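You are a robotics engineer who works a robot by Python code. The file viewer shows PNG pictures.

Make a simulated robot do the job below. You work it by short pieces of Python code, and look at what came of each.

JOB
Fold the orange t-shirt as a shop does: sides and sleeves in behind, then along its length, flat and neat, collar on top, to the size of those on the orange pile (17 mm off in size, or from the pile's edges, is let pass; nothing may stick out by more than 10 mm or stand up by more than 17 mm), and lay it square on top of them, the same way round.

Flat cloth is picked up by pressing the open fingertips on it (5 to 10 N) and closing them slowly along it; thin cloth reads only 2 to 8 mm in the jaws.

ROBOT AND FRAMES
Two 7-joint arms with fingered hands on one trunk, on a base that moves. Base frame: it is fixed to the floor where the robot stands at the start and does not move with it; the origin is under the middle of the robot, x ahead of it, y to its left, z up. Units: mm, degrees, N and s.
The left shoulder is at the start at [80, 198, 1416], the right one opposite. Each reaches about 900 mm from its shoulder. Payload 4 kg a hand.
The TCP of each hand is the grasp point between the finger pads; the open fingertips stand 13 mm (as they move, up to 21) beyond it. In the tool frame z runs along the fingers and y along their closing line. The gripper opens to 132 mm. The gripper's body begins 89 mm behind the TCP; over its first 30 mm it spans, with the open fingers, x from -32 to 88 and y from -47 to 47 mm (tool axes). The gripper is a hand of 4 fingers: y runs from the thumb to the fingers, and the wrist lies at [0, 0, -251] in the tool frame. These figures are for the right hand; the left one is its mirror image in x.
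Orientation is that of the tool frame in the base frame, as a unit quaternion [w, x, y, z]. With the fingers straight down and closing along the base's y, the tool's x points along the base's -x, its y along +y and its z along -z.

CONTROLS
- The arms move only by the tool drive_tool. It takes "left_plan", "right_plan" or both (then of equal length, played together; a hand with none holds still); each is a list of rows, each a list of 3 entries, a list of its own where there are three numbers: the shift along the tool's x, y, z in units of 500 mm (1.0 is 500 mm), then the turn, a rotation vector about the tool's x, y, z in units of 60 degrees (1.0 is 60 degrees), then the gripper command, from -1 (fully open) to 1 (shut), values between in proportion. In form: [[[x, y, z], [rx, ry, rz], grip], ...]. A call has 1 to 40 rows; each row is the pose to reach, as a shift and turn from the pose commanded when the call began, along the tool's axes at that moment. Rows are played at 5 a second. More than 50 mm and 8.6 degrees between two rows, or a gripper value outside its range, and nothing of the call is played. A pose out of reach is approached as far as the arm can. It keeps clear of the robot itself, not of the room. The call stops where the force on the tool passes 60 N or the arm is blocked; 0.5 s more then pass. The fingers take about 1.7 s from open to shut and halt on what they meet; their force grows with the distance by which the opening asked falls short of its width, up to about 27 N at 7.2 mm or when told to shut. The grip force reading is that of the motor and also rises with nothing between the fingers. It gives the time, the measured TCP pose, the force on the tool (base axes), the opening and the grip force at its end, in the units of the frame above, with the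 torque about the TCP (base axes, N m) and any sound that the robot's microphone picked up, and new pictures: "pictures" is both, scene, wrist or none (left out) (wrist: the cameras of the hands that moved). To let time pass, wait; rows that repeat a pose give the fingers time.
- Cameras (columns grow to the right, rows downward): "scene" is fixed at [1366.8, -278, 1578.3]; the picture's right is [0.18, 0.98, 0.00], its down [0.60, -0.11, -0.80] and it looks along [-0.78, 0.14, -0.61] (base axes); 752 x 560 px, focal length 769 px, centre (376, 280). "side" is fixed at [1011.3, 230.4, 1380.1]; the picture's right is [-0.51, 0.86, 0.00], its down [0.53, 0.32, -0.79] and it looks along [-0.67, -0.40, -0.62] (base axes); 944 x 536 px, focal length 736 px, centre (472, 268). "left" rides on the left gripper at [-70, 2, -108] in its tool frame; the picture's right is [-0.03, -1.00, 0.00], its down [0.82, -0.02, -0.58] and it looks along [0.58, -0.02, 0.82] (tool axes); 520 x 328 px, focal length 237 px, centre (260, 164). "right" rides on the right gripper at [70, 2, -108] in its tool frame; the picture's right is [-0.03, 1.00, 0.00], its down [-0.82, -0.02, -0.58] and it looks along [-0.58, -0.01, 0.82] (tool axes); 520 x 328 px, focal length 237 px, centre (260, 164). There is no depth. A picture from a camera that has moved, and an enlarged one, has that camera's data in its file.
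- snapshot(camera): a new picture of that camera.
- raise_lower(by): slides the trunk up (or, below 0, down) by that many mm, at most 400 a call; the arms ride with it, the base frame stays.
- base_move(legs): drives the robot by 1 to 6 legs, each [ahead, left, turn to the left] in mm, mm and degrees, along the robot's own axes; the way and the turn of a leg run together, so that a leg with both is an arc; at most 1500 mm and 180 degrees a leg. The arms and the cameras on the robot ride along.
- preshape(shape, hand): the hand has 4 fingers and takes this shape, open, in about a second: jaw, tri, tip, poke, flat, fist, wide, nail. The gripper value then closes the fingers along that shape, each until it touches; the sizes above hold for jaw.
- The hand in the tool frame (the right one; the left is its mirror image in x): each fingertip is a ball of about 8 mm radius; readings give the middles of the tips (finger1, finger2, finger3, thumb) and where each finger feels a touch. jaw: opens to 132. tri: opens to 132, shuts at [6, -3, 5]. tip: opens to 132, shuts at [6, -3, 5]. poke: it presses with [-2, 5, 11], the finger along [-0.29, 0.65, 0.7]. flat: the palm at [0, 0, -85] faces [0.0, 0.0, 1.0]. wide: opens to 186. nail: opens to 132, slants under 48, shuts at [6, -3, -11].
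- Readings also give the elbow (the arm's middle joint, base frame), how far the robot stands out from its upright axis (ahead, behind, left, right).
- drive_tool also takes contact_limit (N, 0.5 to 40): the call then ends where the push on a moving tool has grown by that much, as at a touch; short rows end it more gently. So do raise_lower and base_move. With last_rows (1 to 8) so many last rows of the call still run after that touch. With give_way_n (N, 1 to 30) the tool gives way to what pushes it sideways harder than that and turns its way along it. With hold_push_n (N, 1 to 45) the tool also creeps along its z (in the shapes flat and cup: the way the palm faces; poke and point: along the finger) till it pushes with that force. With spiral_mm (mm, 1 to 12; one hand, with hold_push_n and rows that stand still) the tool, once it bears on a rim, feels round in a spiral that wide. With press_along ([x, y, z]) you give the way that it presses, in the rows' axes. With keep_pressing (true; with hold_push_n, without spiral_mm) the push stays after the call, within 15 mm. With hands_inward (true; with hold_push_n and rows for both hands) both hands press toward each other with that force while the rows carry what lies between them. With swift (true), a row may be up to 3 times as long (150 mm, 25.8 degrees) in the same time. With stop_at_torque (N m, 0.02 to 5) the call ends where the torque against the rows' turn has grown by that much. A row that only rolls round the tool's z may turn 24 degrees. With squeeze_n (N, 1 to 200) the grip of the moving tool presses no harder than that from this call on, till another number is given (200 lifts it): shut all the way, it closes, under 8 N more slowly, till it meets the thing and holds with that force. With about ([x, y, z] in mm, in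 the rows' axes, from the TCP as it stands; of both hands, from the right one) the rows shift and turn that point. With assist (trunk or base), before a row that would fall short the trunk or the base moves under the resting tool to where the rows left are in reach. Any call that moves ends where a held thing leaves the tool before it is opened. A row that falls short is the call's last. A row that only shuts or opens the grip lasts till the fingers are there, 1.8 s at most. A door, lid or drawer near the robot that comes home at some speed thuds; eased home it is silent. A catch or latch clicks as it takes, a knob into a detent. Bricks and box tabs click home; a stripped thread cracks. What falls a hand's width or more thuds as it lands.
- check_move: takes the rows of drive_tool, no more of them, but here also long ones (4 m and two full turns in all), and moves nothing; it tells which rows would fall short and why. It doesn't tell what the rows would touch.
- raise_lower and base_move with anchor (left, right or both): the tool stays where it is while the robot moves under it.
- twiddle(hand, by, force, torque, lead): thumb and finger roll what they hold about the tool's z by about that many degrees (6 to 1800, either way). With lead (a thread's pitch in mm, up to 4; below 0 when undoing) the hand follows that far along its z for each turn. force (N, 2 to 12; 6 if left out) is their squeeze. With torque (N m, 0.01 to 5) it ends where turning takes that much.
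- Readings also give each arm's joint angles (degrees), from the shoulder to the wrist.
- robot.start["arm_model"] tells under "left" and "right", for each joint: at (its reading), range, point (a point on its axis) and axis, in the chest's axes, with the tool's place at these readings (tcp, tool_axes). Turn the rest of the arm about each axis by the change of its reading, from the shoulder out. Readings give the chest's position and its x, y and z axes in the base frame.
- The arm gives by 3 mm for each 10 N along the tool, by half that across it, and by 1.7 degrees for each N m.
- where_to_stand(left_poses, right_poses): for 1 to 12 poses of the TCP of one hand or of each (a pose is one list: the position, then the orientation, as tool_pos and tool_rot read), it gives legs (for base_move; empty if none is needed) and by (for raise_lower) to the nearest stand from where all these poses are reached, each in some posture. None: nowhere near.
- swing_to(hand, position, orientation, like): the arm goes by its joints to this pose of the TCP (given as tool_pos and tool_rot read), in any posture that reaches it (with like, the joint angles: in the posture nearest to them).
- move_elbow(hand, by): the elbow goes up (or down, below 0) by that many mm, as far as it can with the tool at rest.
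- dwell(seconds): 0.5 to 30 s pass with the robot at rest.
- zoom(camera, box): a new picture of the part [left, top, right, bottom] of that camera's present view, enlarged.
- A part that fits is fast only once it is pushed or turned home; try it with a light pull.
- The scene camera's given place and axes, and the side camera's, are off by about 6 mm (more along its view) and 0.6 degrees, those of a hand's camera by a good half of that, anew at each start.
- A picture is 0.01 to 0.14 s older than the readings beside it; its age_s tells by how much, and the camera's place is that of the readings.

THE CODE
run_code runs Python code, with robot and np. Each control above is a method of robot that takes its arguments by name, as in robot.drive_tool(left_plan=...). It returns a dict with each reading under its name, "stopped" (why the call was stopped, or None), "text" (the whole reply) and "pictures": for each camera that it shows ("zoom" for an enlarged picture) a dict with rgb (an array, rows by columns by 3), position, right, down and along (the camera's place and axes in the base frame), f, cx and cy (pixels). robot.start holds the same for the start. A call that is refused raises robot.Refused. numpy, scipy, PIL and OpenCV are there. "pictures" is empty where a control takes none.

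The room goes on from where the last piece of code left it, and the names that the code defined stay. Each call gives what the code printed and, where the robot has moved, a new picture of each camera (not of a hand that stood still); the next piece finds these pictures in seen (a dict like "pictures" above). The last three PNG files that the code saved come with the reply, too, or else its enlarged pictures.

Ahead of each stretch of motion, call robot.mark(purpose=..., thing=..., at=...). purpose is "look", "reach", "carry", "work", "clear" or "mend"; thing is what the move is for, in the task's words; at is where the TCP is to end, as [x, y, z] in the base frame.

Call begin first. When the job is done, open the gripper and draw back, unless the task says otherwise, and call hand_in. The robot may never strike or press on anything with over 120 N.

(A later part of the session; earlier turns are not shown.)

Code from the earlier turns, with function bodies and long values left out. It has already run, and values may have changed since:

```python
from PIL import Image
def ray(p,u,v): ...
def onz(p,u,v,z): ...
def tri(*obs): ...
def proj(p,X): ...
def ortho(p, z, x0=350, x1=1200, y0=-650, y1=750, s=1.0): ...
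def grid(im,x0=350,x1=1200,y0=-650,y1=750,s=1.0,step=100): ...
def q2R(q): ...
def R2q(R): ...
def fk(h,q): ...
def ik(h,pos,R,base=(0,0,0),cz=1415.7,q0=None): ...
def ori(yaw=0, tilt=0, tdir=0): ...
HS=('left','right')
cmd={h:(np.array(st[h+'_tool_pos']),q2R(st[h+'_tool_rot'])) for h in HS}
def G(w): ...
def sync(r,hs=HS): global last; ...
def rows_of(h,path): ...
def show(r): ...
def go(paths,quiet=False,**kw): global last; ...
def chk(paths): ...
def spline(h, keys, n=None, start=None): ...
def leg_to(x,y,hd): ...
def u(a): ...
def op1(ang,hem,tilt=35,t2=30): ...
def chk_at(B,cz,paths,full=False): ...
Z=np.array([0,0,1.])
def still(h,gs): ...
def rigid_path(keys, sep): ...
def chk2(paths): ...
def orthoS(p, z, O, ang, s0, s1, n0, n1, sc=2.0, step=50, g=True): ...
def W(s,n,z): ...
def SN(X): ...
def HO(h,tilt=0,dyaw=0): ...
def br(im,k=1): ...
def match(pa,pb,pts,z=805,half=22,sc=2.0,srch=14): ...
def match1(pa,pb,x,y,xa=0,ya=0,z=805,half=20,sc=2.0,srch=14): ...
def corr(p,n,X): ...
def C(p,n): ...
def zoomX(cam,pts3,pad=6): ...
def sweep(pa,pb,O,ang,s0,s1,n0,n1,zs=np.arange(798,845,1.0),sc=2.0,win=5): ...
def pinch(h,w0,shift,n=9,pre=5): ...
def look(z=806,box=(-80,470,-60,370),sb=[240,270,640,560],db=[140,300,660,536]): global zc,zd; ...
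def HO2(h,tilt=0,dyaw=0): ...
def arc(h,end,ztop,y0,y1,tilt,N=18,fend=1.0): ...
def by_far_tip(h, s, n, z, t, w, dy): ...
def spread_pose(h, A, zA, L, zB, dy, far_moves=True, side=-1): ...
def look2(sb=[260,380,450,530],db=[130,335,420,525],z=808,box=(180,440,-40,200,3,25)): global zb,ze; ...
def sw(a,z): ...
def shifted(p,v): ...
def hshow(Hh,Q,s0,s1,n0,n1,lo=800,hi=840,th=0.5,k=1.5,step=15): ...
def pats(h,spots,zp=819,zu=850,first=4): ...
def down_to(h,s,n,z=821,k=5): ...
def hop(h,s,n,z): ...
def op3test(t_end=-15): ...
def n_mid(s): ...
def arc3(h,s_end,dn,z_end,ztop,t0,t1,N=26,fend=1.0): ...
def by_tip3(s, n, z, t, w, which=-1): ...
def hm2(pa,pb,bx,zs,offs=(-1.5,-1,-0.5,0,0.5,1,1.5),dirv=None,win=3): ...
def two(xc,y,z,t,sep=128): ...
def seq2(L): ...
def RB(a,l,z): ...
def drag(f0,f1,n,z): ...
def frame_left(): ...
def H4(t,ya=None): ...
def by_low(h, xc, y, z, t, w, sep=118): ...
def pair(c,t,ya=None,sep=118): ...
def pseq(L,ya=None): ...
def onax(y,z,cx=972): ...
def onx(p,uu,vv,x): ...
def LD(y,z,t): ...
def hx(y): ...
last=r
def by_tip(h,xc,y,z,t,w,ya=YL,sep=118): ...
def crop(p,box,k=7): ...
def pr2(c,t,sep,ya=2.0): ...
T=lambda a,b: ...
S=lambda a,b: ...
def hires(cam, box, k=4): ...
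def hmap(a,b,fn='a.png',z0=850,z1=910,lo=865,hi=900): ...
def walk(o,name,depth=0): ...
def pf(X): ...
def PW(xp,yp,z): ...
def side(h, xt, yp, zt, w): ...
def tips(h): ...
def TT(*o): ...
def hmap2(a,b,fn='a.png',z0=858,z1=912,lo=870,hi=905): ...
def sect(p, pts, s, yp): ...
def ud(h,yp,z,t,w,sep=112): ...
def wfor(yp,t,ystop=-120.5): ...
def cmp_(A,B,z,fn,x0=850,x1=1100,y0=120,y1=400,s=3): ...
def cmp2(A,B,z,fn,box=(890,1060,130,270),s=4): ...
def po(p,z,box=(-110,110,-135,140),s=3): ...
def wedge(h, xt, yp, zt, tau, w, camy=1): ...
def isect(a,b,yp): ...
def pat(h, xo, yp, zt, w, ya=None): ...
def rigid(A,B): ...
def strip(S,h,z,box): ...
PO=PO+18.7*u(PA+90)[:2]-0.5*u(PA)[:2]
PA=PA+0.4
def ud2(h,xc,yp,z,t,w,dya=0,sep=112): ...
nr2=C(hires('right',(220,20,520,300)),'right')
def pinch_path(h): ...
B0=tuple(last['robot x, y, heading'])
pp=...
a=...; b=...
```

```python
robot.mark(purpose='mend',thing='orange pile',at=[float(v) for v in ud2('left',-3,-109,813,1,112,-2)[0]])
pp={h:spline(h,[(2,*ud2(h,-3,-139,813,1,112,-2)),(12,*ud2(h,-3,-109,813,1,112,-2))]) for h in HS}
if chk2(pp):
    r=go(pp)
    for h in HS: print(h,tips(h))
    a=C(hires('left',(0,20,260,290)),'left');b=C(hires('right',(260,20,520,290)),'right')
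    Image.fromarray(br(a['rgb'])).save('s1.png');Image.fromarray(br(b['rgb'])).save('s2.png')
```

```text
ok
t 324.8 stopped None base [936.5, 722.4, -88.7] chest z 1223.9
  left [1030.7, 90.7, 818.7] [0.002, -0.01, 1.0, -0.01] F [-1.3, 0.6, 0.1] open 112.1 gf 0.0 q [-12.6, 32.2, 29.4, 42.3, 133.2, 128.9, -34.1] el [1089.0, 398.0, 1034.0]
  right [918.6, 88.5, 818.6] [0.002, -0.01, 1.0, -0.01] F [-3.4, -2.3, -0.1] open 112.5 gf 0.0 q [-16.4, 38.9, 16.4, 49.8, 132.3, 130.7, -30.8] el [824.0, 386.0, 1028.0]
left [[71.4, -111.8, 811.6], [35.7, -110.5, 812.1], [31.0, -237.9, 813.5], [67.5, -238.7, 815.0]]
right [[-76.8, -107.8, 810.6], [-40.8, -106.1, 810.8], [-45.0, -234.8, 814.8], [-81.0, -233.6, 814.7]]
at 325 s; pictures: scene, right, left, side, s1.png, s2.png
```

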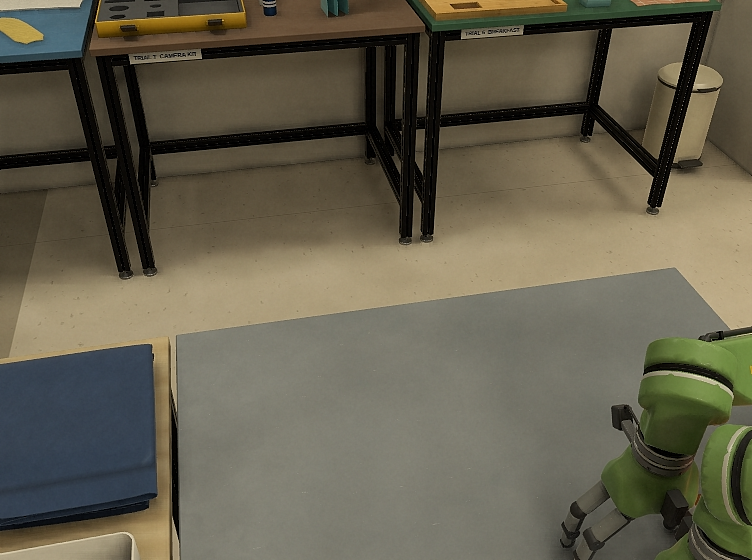

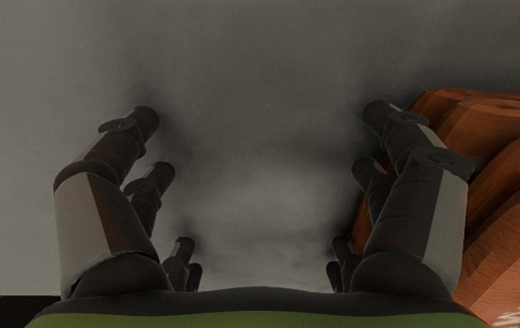

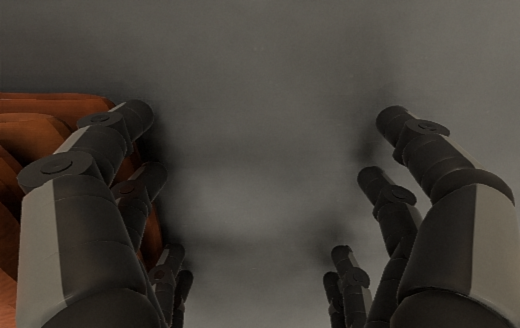

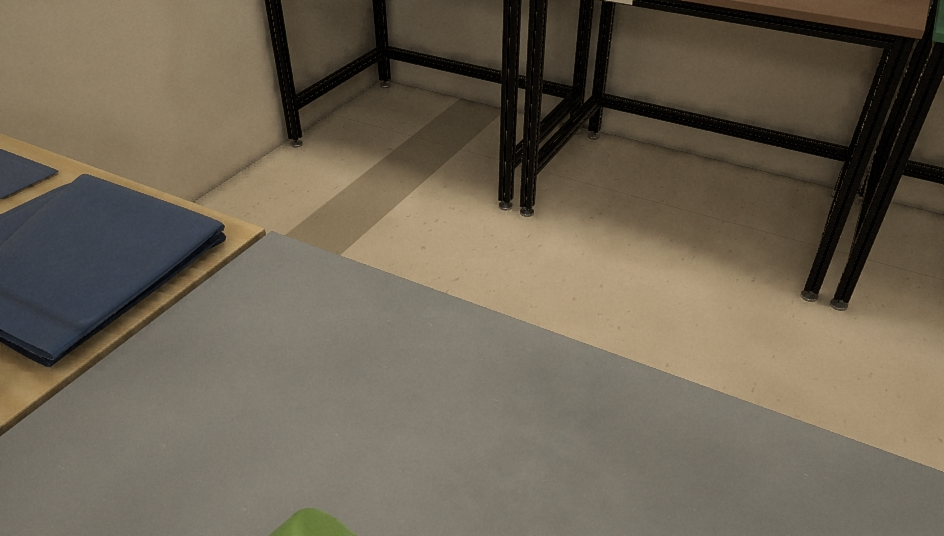

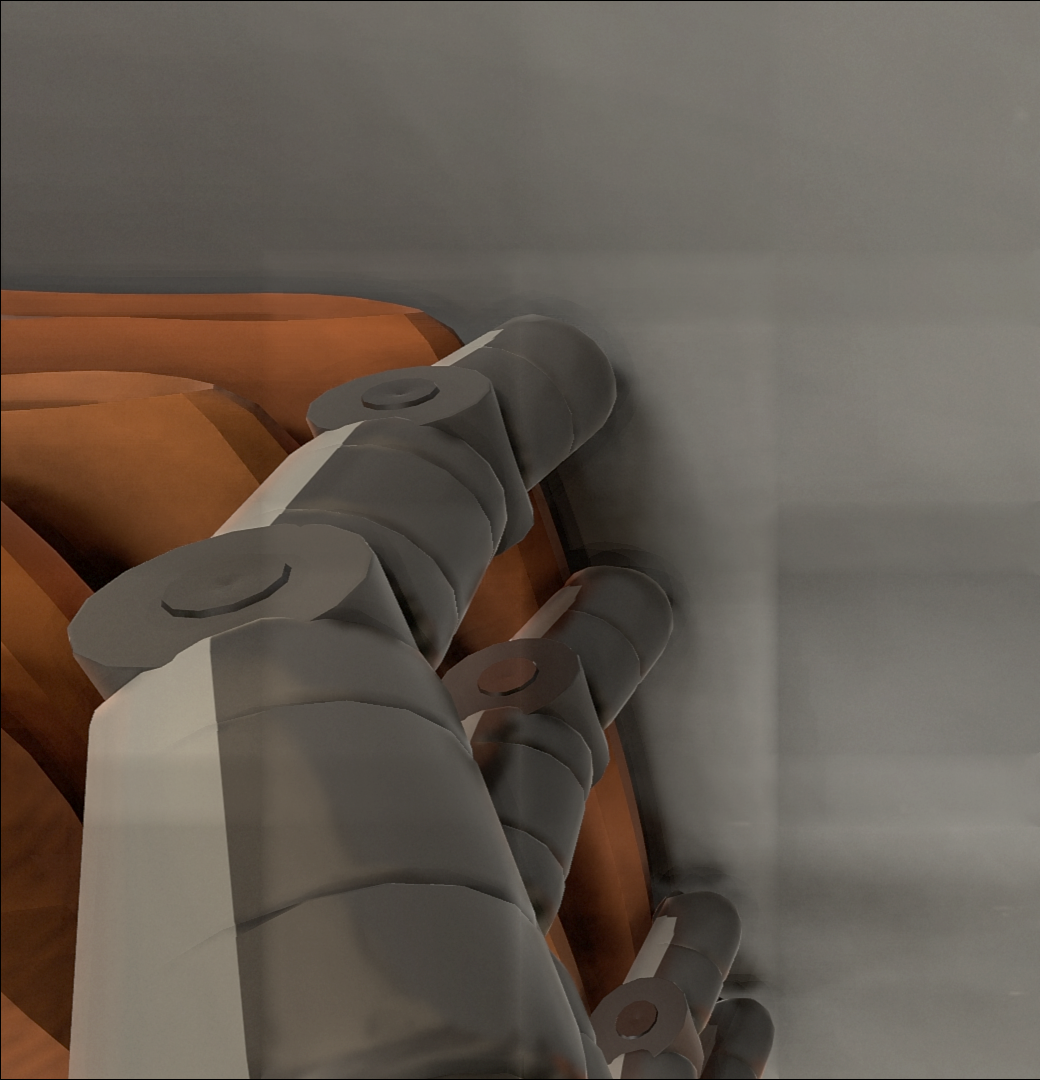

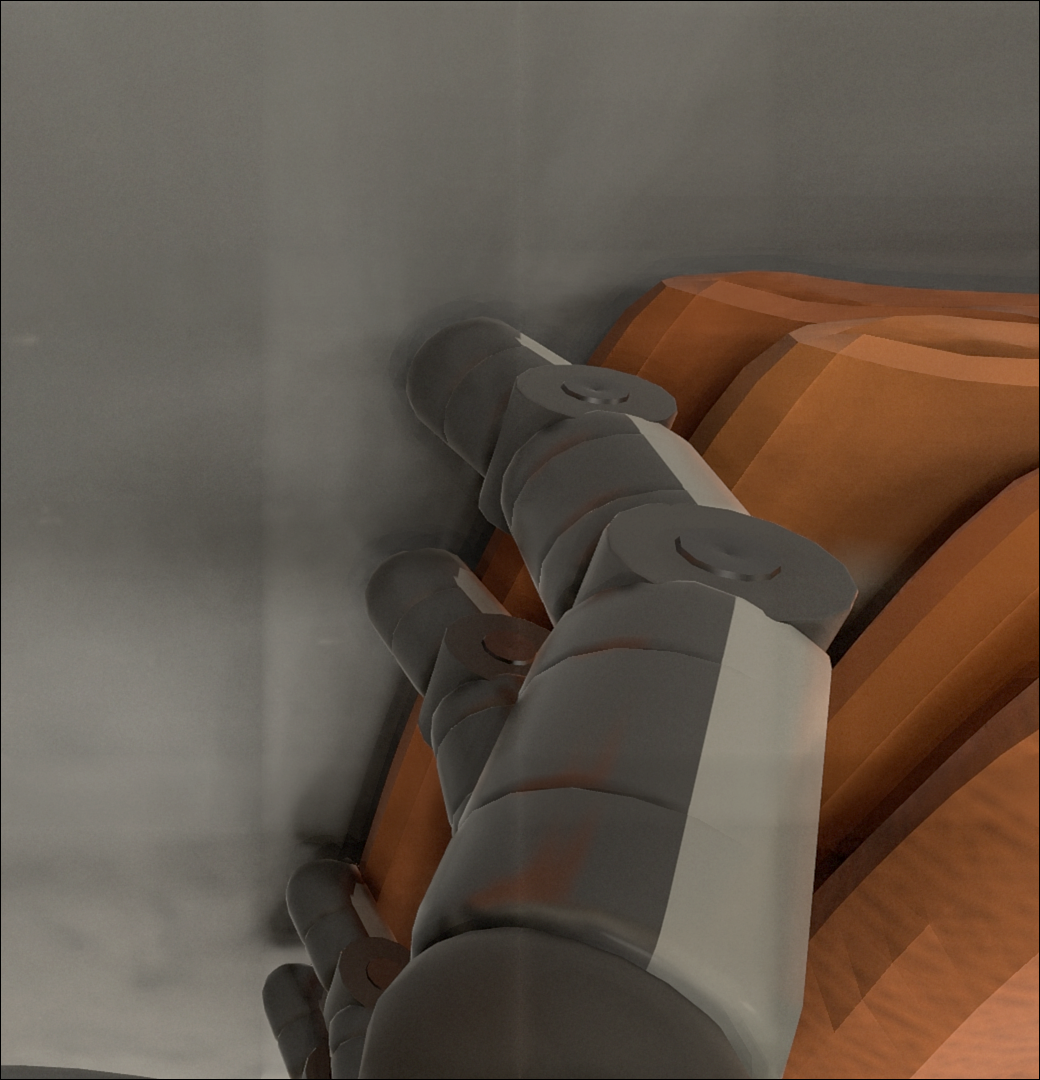

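```python
print('bot far',pf(onz(a,420,312,813.5)),'bot near',pf(onz(b,716,283,813.5)),'mid far',pf(onz(a,185,393,835)),'mid near',pf(onz(b,862,335,836)))
robot.mark(purpose='clear',thing='orange pile',at=[float(v) for v in ud2('left',-3,-118,925,1,112,-2)[0]])
pp={h:spline(h,[(2,*ud2(h,-3,-117,818,1,112,-2)),(3,*ud2(h,-3,-119,830,1,112,-2))]) for h in HS}
r=go(pp,quiet=True)
r=robot.raise_lower(by=96);sync(r)
V={h:pair(PW(0,30,975),3,PA,215)[h] for h in HS}
robot.mark(purpose='reach',thing='orange pile',at=[float(v) for v in V['left'][0]])
pp={h:spline(h,[(3,cmd[h][0]*0.8+V[h][0]*0.2+Z*25,cmd[h][1],G(118)),(9,V[h][0],V[h][1],G(128))]) for h in HS}
if chk2(pp):
    r=go(pp)
    vl=C(hires('left',(110,66,410,272)),'left');vr=C(hires('right',(110,66,410,272)),'right')
    Image.fromarray(br(vl['rgb'])).save('s1.png');Image.fromarray(br(vr['rgb'])).save('s2.png')
```

```text
bot far [81.6, -100.5] bot near [-89.8, -80.2] mid far [81.1, -88.2] mid near [-91.8, -79.1]
ok
t 330.9 stopped None base [936.5, 722.4, -88.7] chest z 1324.6
  left [1076.6, 296.3, 975.3] [0.002, -0.026, 0.999, -0.025] F [0.6, 0.8, 0.6] open 127.3 gf 0.0 q [-12.0, -35.7, 88.0, 66.1, 112.8, 155.2, -53.1] el [1127.0, 592.0, 1114.0]
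  right [860.4, 285.1, 974.4] [0.001, -0.027, 0.999, -0.027] F [-2.3, 0.7, 0.3] open 127.4 gf 0.1 q [-17.6, -27.2, 78.6, 69.8, 104.2, 164.6, -59.4] el [768.0, 565.0, 1099.0]
at 331 s; pictures: scene, right, left, side, s1.png, s2.png
```

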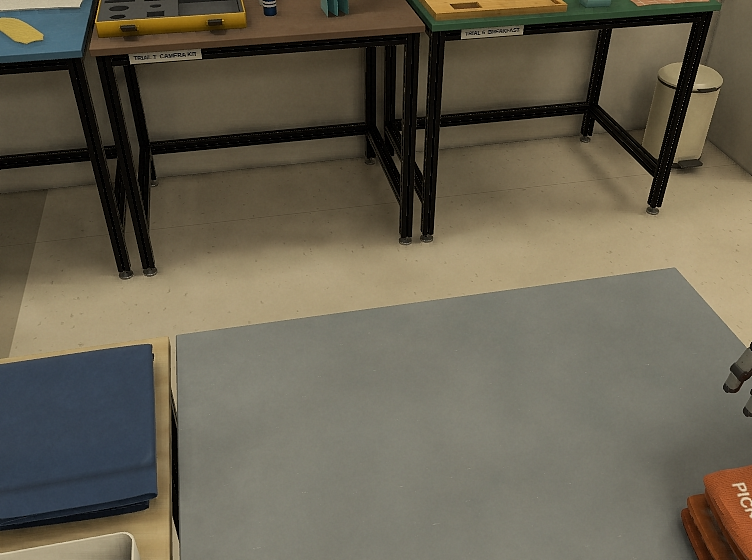

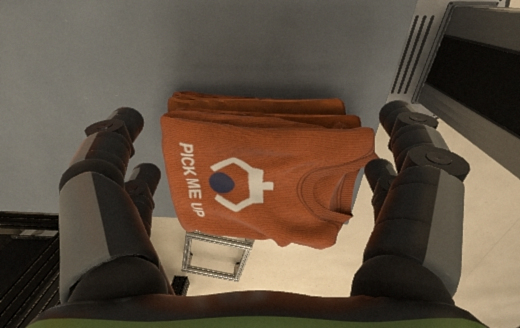

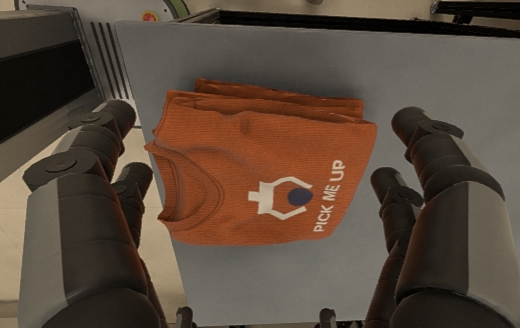

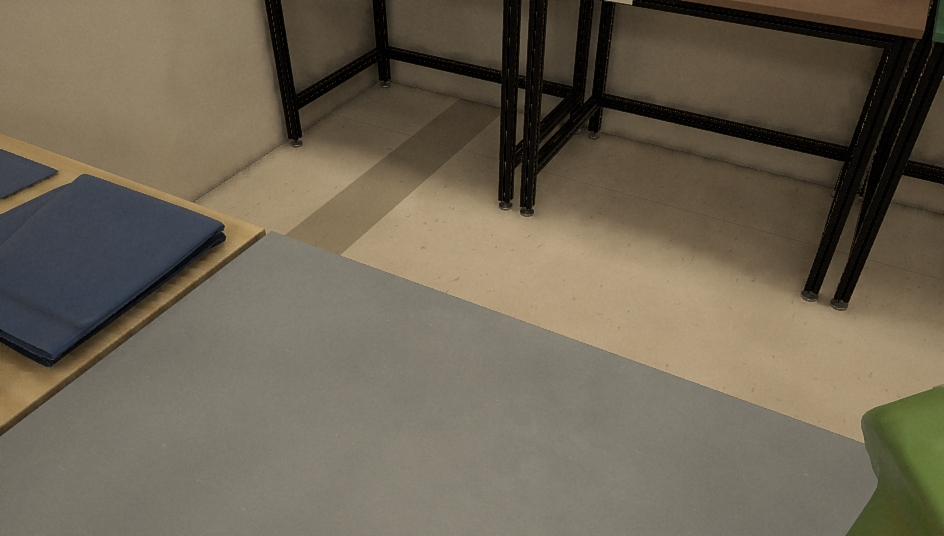

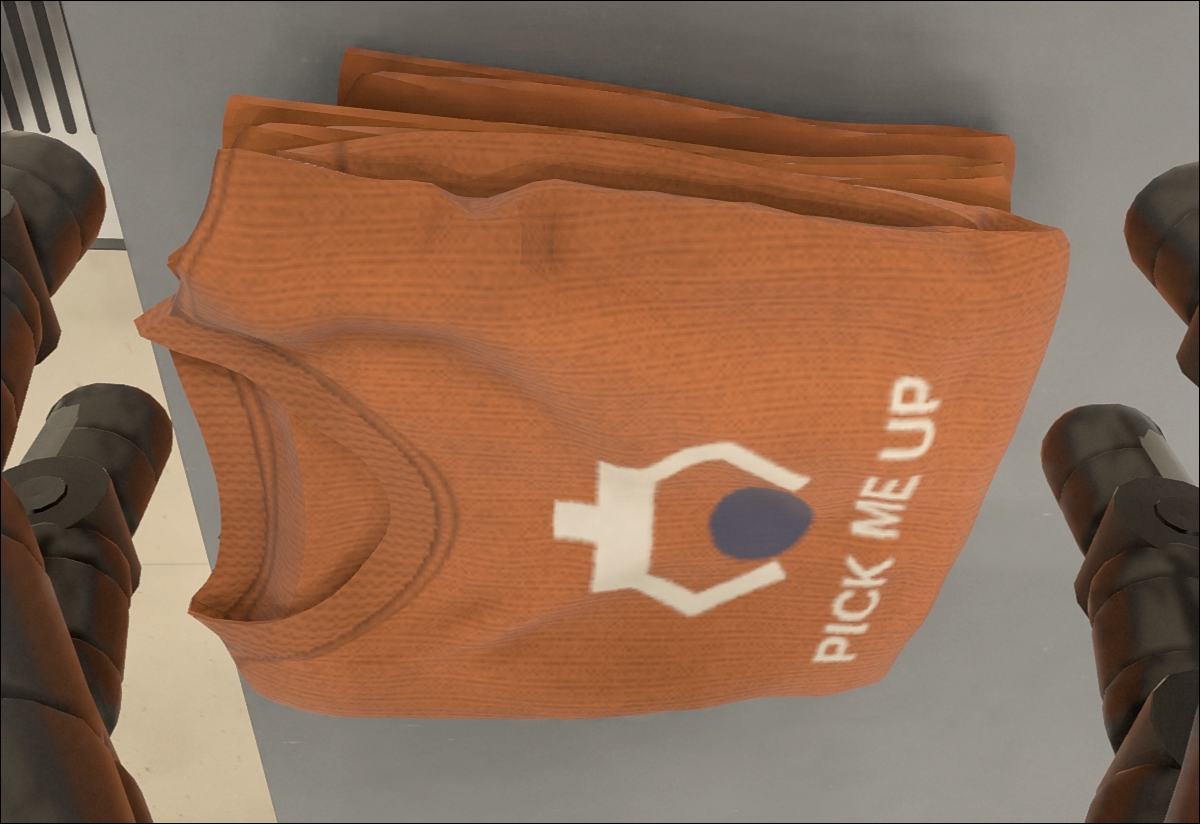

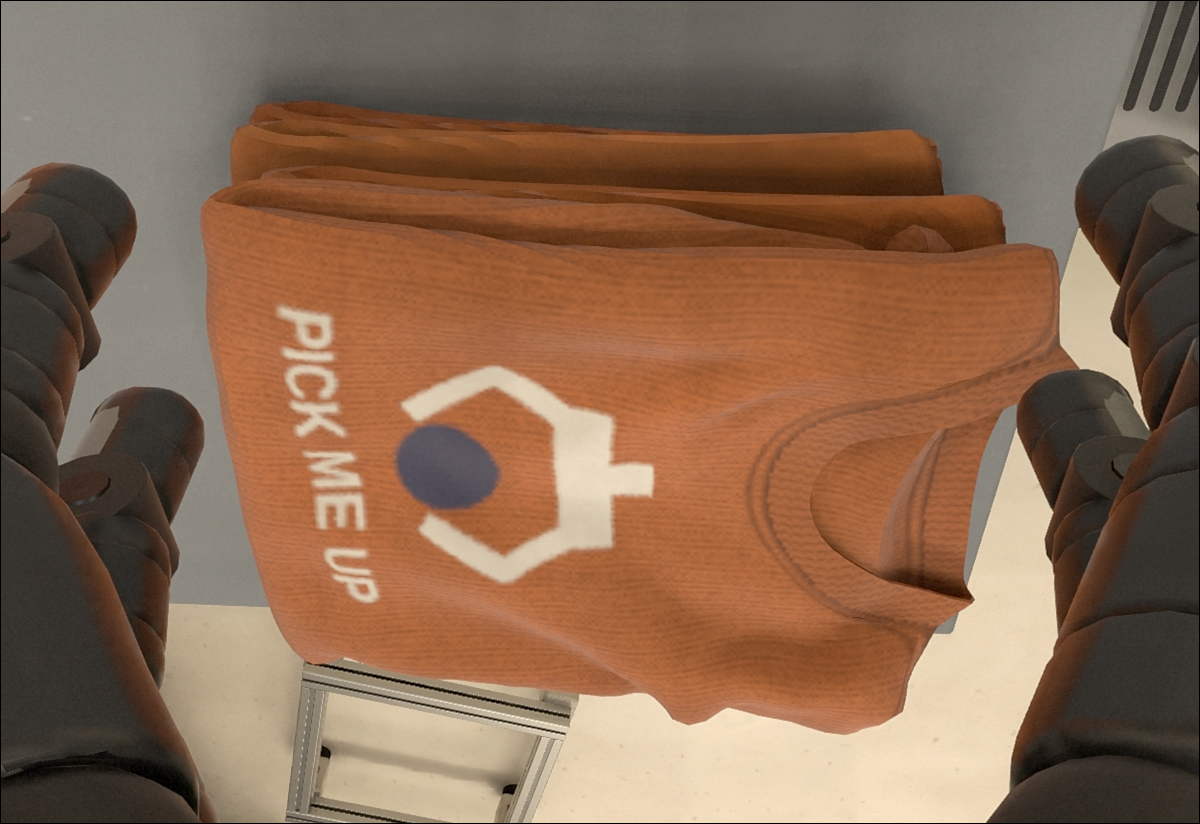

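```python
for nm,p,uv,z in (('bot far collar',vl,(349,50),806),('bot far collar up',vl,(372,72),816),('bot far fold',vl,(1008,137),812),('top far collar',vl,(232,97),844),('top far collar up',vl,(246,124),854),('top far fold',vl,(1005,178),852),
   ('mid near collar',vr,(915,131),834),('top near collar',vr,(987,198),853),('bot near fold',vr,(258,106),812),('mid near fold',vr,(242,126),835),('top near fold',vr,(272,172),854)):
    print(nm,pf(onz(p,*uv,z)))
for k,(a_,b_) in {'far collar tip':((137,322),(972,600)),'logo top far':((556,501),(653,496)),'logo top near':((553,537),(652,465)),'dot':((761,523),(448,467)),'P':((928,385),(372,596)),'P0':((822,655),(283,313)),'neck':((388,520),(811,497)),'far sh corner':((220,151),(898,716)),'crimp':((555,181),(690,723))}.items(): print(k,TT((vl,*a_,1),(vr,*b_,1)))
Image.fromarray(np.hstack([po(vl,885,(-110,115,-110,165)),po(vr,885,(-110,115,-110,165))])).save('s1.png')
PO_keep=PO.copy();PO=PO+28*u(PA+90)[:2]
Hh=hmap2(vl,vr,'s2.png');PO=PO_keep
```

```text
bot far collar [100.9, 91.1]
bot far collar up [97.9, 83.6]
bot far fold [80.0, -101.2]
top far collar [99.7, 113.3]
top far collar up [96.5, 108.1]
top far fold [83.4, -83.0]
mid near collar [-88.1, 105.1]
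top near collar [-77.2, 121.3]
bot near fold [-88.1, -84.2]
mid near fold [-90.3, -80.0]
top near fold [-84.6, -66.2]
far collar tip ([52.4, 138.3, 872.2], [0.1, 0.1])
logo top far ([1.1, 35.0, 883.1], [0.9, 0.9])
logo top near ([-11.4, 35.3, 884.3], [0.3, 0.3])
dot ([-7.9, -23.4, 883.1], [1.0, 1.0])
P ([43.4, -55.7, 887.3], [3.9, 3.9])
P0 ([-62.2, -53.2, 887.8], [3.4, 3.4])
neck ([-2.4, 80.0, 886.1], [0.0, 0.0])
far sh corner ([98.8, 113.7, 880.7], [7.0, 7.0])
crimp ([97.2, 42.0, 889.9], [7.5, 7.5])
at 331 s; pictures: s1.png, s2.png
```

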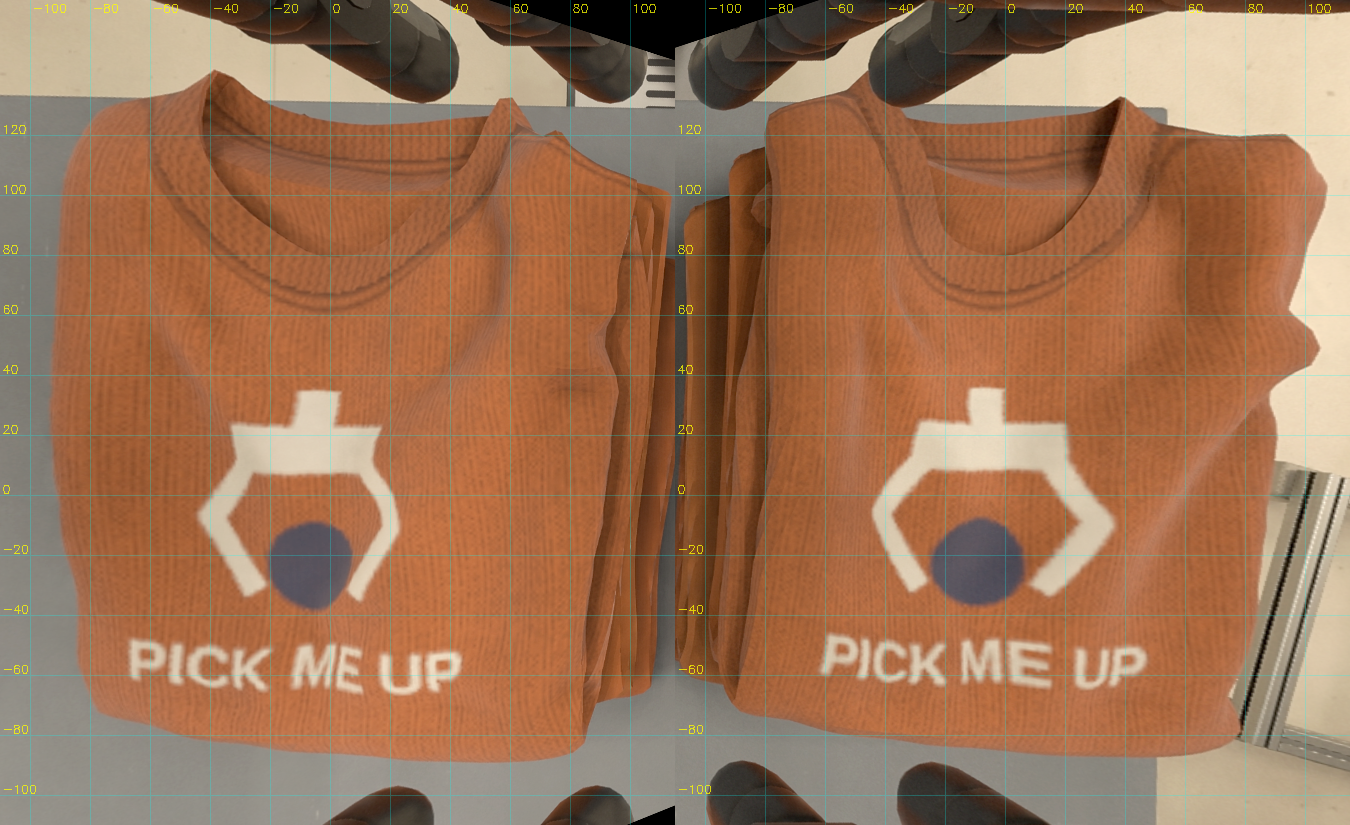

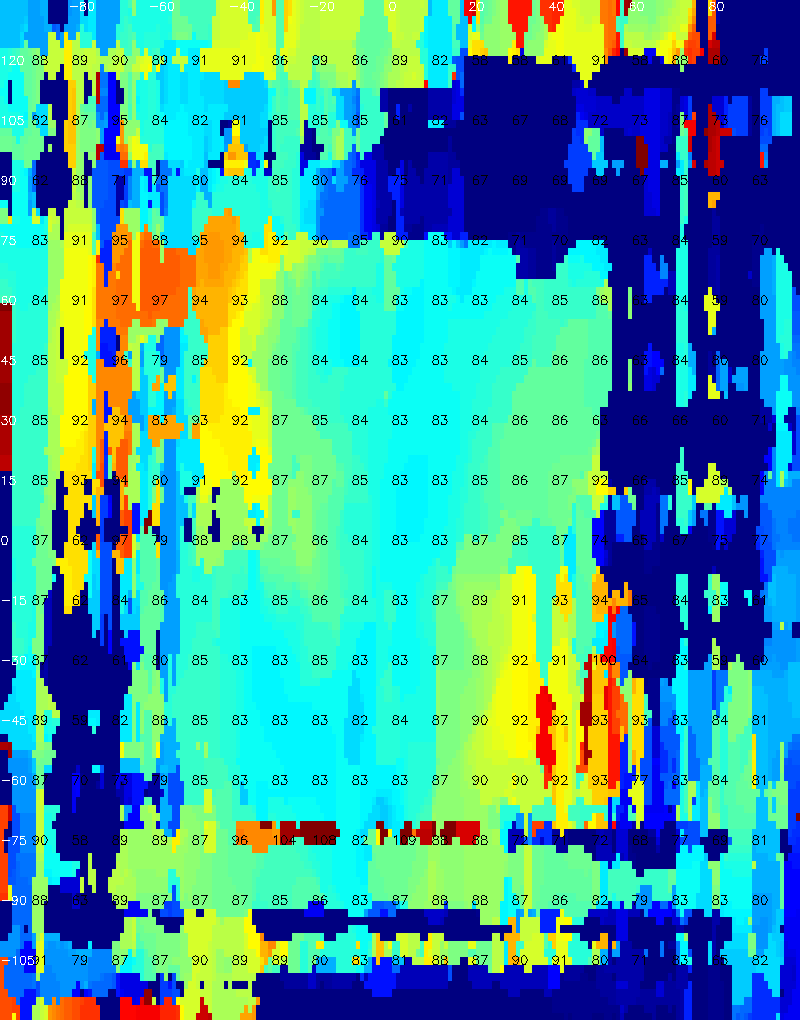

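```python
print(onz(vl,232,97,844), PW(0.8,9,0))
xc=10.5
def upose(h,y,z,t=30,w=120,dya=-2): return ud2(h,xc+(y-130)*0.035,y,z,t,w,dya)
pp={h:spline(h,[(5,*[v for v in ud2(h,8,150,950,17,124,-1,sep=150)]),(10,*upose(h,163,893)),(14,*upose(h,160,849))]) for h in HS}
chk2(pp)
for cz in (1324,1360,1290): chk_at(tuple(last['robot x, y, heading']),cz,{h:[upose(h,163,893)[:2],upose(h,160,849)[:2],upose(h,115,849)[:2]] for h in HS})
```

```text
[1063.73569651  380.51390851  844.        ] [970.56151271 271.0012732    0.        ]
ok
(936.5, 722.4, -88.7) 1324 ok
(936.5, 722.4, -88.7) 1360 ok
(936.5, 722.4, -88.7) 1290 ok
at 331 s; pictures: scene, side
```

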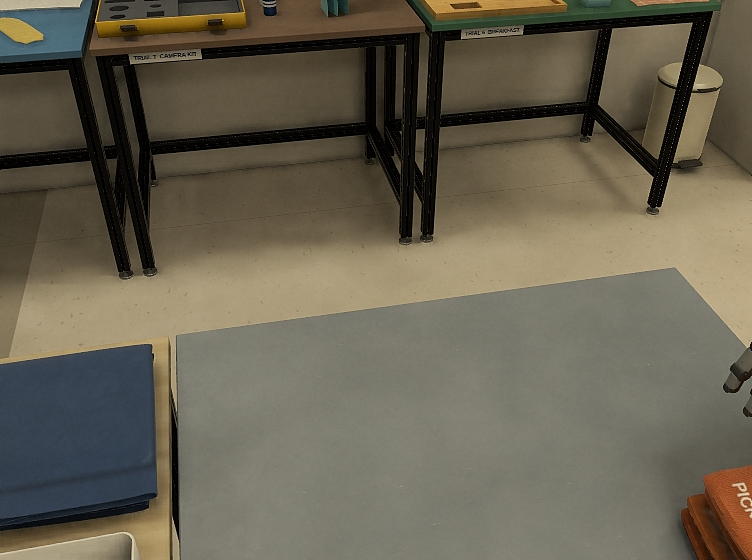

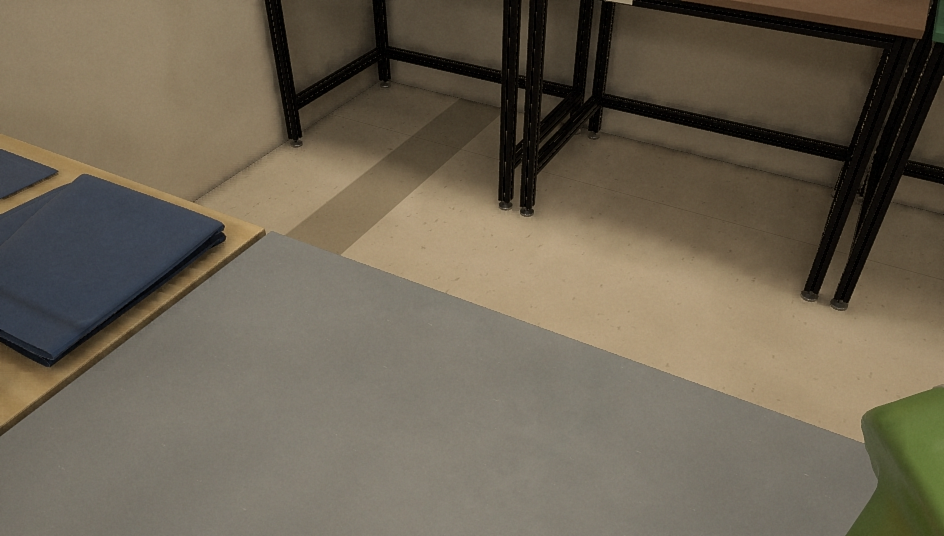

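```python
robot.mark(purpose='mend',thing='orange pile',at=[float(v) for v in upose('left',160,849)[0]])
r=go(pp)
for h in HS: print(h,tips(h))
ul=C(hires('left',(40,20,500,300)),'left');ur=C(hires('right',(20,20,480,300)),'right')
Image.fromarray(br(ul['rgb'],0.8)).save('s1.png');Image.fromarray(br(ur['rgb'],0.8)).save('s2.png')
```

```text
t 334.3 stopped None base [936.5, 722.4, -88.7] chest z 1322.8
  left [1030.9, 367.1, 888.0] [0.002, -0.007, 0.967, -0.256] F [1.2, 0.9, 0.2] open 119.5 gf 0.1 q [-36.4, -45.9, 37.8, 118.4, 130.8, 103.3, 1.0] el [1200.0, 737.0, 1035.0]
  right [917.0, 364.8, 887.3] [0.003, -0.009, 0.965, -0.26] F [-2.6, 0.1, 1.0] open 119.2 gf 0.1 q [-48.1, -39.0, 38.3, 112.7, 122.2, 110.4, 8.3] el [688.0, 684.0, 1024.0]
left [[87.1, 157.2, 850.2], [50.4, 157.4, 850.7], [45.9, 40.7, 917.1], [83.2, 39.5, 916.6]]
right [[-63.3, 162.5, 848.6], [-27.1, 161.3, 848.1], [-31.6, 44.1, 917.5], [-68.0, 44.2, 917.3]]
at 334 s; pictures: scene, right, left, side, s1.png, s2.png
```

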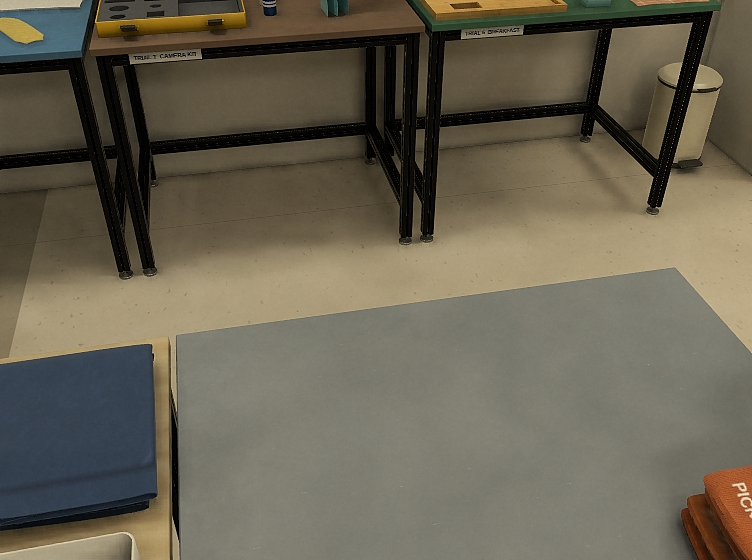

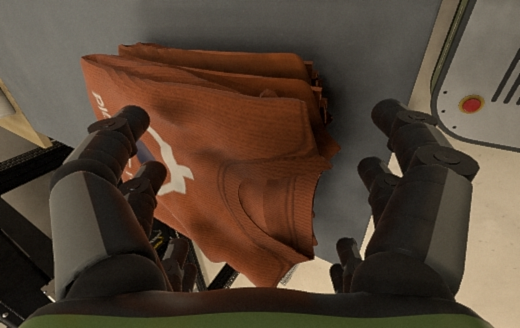

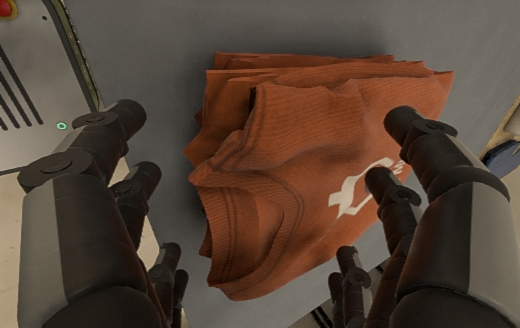

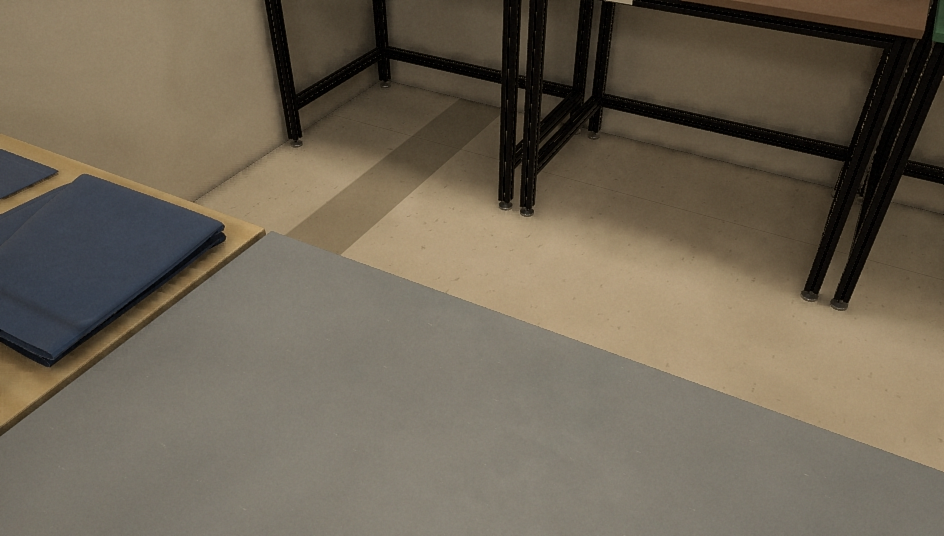

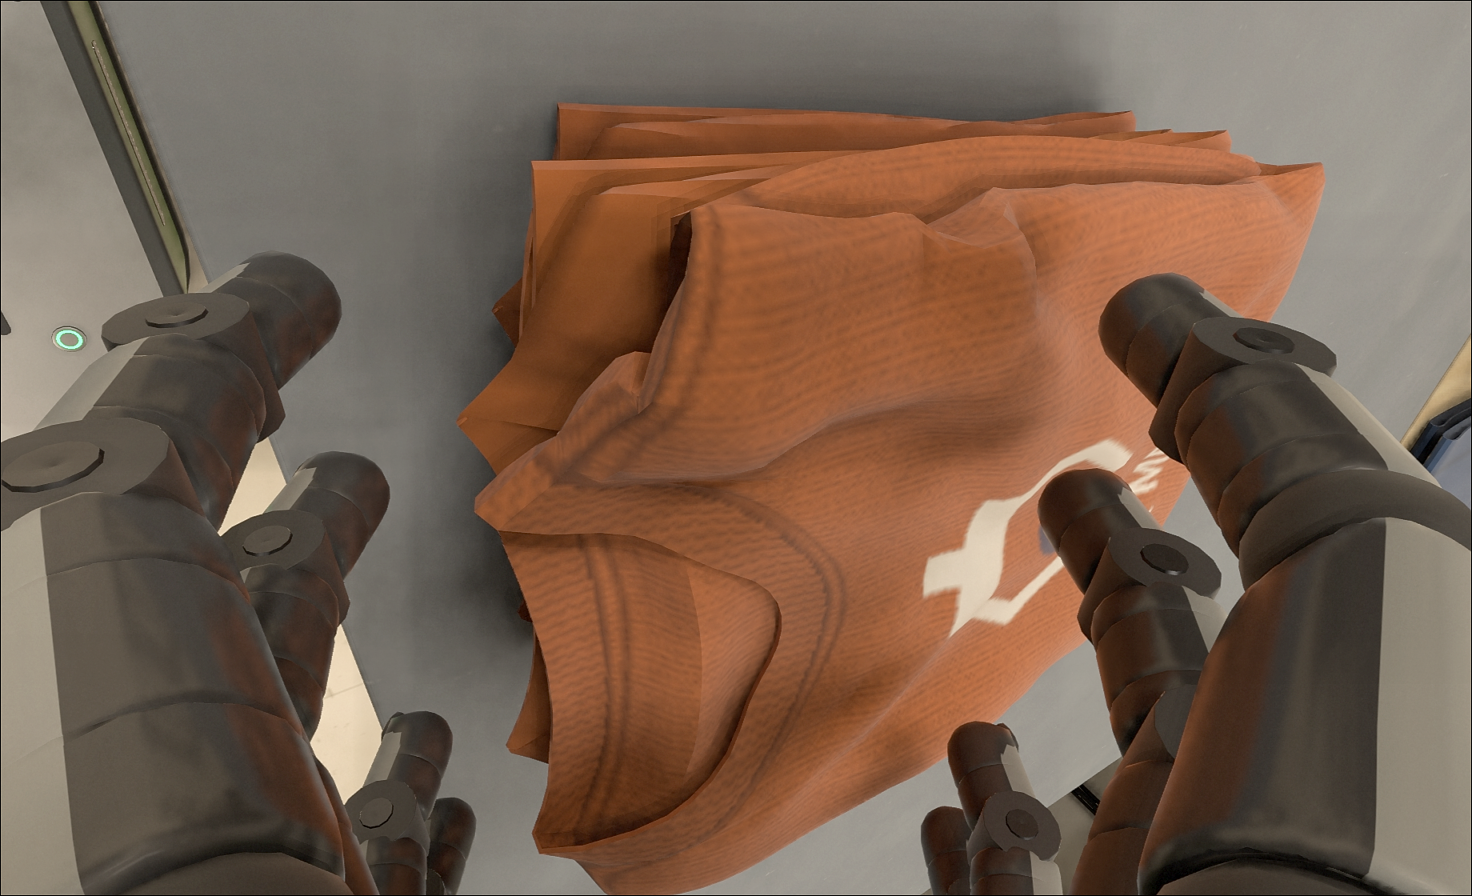

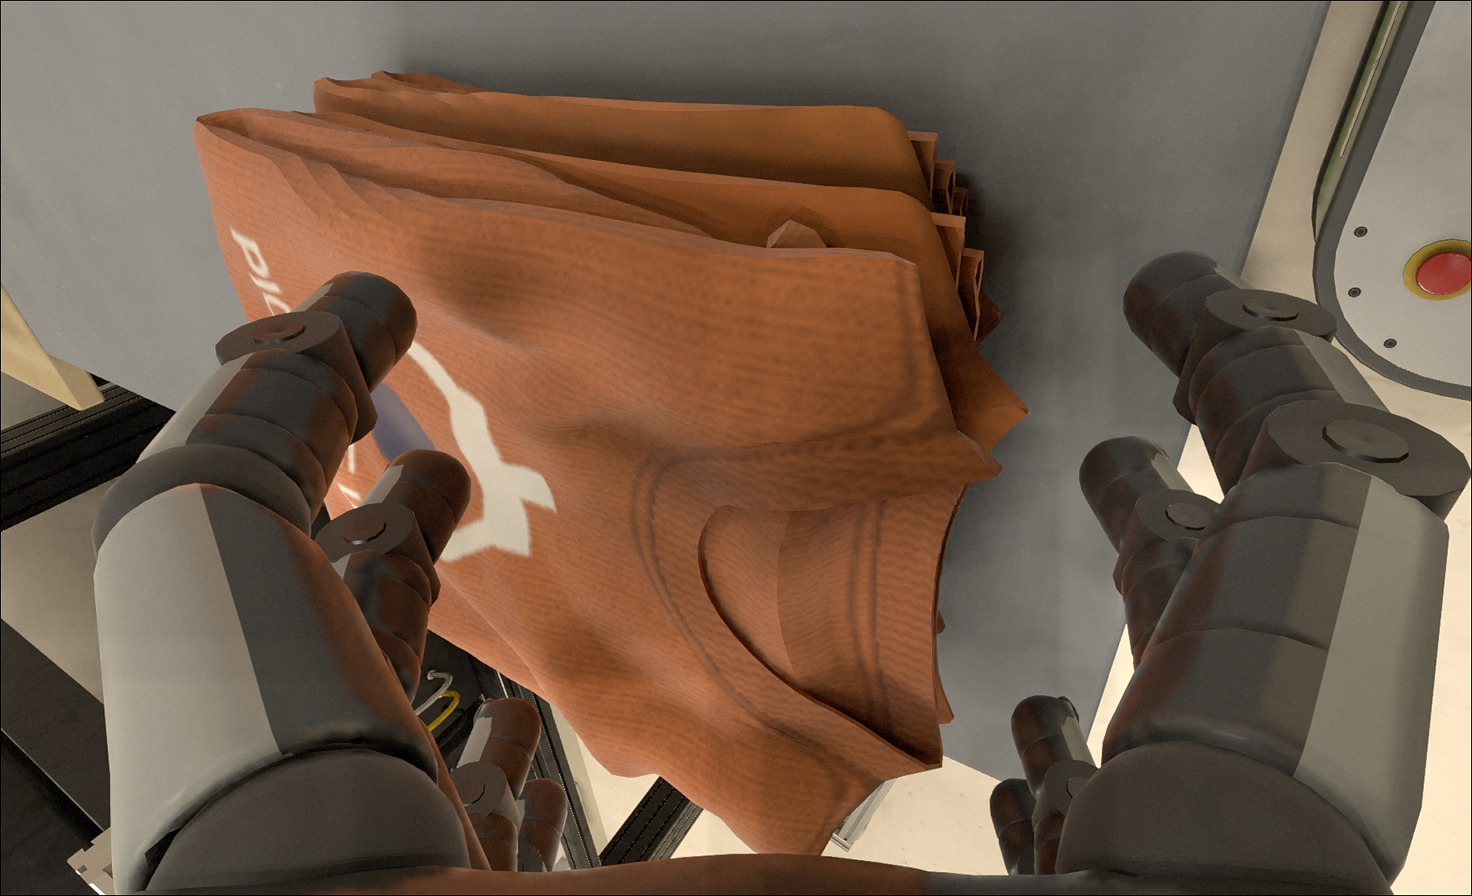

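```python
for k,(a_,b_) in {'slab far tip':((459,421),(953,721)),'slab near tip':((507,748),(1027,410)),'my far tip':((476,511),(941,767)),'my near tip':((538,851),(1000,468)),'neck':((781,615),(699,555)),'logo far':((926,556),(556,511)),'logo near':((926,596),(546,478)),'far sh':((692,211),(822,853))}.items(): print(k,TT((ul,*a_,.8),(ur,*b_,.8)))
print('far sh corner',TT((ul,692,211,.8),(vl,220,151,1)),'crimp edge',TT((ul,995,188,.8),(vl,555,181,1)),'notch',TT((ul,916,214,.8),(vl,430,183,1)))
print('near sh corner',TT((ur,916,264,.8),(vr,1052,251,1)),'hem bit',TT((ur,788,221,.8),(vr,915,225,1)))
print('slab far collar corner',TT((ul,532,161,.8),(vl,232,97,1)),'bot',TT((ul,558,104,.8),(vl,349,50,1)))
print('nose far',TT((ul,1323,165,.8),(vl,1062,231,1)),'nose near',TT((ur,197,120,.8),(vr,205,203,1)))
print('slab near corner', TT((ur,915,197,.8),(vr,987,198,1)))
for z in (842,): print('slab near low',pf(onz(ur,965/.8,216/.8,z)))
```

```text
slab far tip ([59.6, 135.6, 852.5], [0.1, 0.1])
slab near tip ([-40.0, 142.3, 852.6], [0.5, 0.5])
my far tip ([53.0, 138.9, 871.5], [0.3, 0.3])
my near tip ([-44.2, 144.3, 879.8], [0.3, 0.3])
neck ([1.4, 78.2, 879.9], [0.1, 0.1])
logo far ([1.8, 34.7, 882.3], [0.1, 0.1])
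logo near ([-10.1, 35.4, 884.5], [0.9, 0.9])
far sh ([102.6, 106.7, 883.3], [3.8, 3.8])
far sh corner ([102.7, 104.1, 886.7], [0.4, 0.4]) crimp edge ([93.2, 34.4, 878.6], [0.4, 0.4]) notch ([95.4, 61.4, 886.1], [0.1, 0.1])
near sh corner ([-77.1, 128.4, 882.2], [0.2, 0.2]) hem bit ([-76.8, 99.7, 868.9], [0.2, 0.2])
slab far collar corner ([101.0, 112.9, 845.6], [0.7, 0.7]) bot ([100.6, 91.8, 802.6], [0.7, 0.7])
nose far ([81.8, -85.8, 880.4], [0.1, 0.1]) nose near ([-85.8, -75.2, 876.0], [0.3, 0.3])
slab near corner ([-79.9, 119.1, 859.1], [0.0, 0.0])
slab near low [-72.2, 122.8]
at 334 s; pictures: none, as the robot has not moved
```

```python
robot.mark(purpose='mend',thing='orange pile',at=[float(v) for v in upose('left',125,849)[0]])
pp={h:spline(h,[(2,*upose(h,149,849)),(7,*upose(h,133,849))]) for h in HS}
r=go(pp)
for h in HS: print(h,tips(h))
ul2=C(hires('left',(40,20,500,300)),'left');ur2=C(hires('right',(20,20,480,300)),'right')
Image.fromarray(br(ul2['rgb'],0.8)).save('s1.png');Image.fromarray(br(ur2['rgb'],0.8)).save('s2.png')
```

```text
t 336.0 stopped None base [936.5, 722.4, -88.7] chest z 1322.8
  left [1030.8, 340.4, 888.0] [0.002, -0.007, 0.967, -0.256] F [1.3, 3.5, 1.1] open 119.5 gf 0.1 q [-32.2, -41.8, 38.8, 114.5, 132.5, 103.6, -3.2] el [1181.0, 720.0, 1028.0]
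  right [917.6, 338.1, 886.9] [0.004, -0.01, 0.965, -0.26] F [-2.7, 0.2, 0.2] open 119.9 gf 0.0 q [-43.3, -35.4, 38.5, 109.5, 124.8, 109.0, 4.6] el [706.0, 675.0, 1020.0]
left [[85.6, 130.6, 850.2], [48.8, 132.3, 850.9], [44.4, 14.0, 917.1], [81.6, 12.8, 916.6]]
right [[-64.2, 135.8, 848.2], [-28.1, 134.6, 847.7], [-32.3, 17.4, 917.1], [-68.8, 17.5, 916.9]]
at 336 s; pictures: scene, right, left, side, s1.png, s2.png
```

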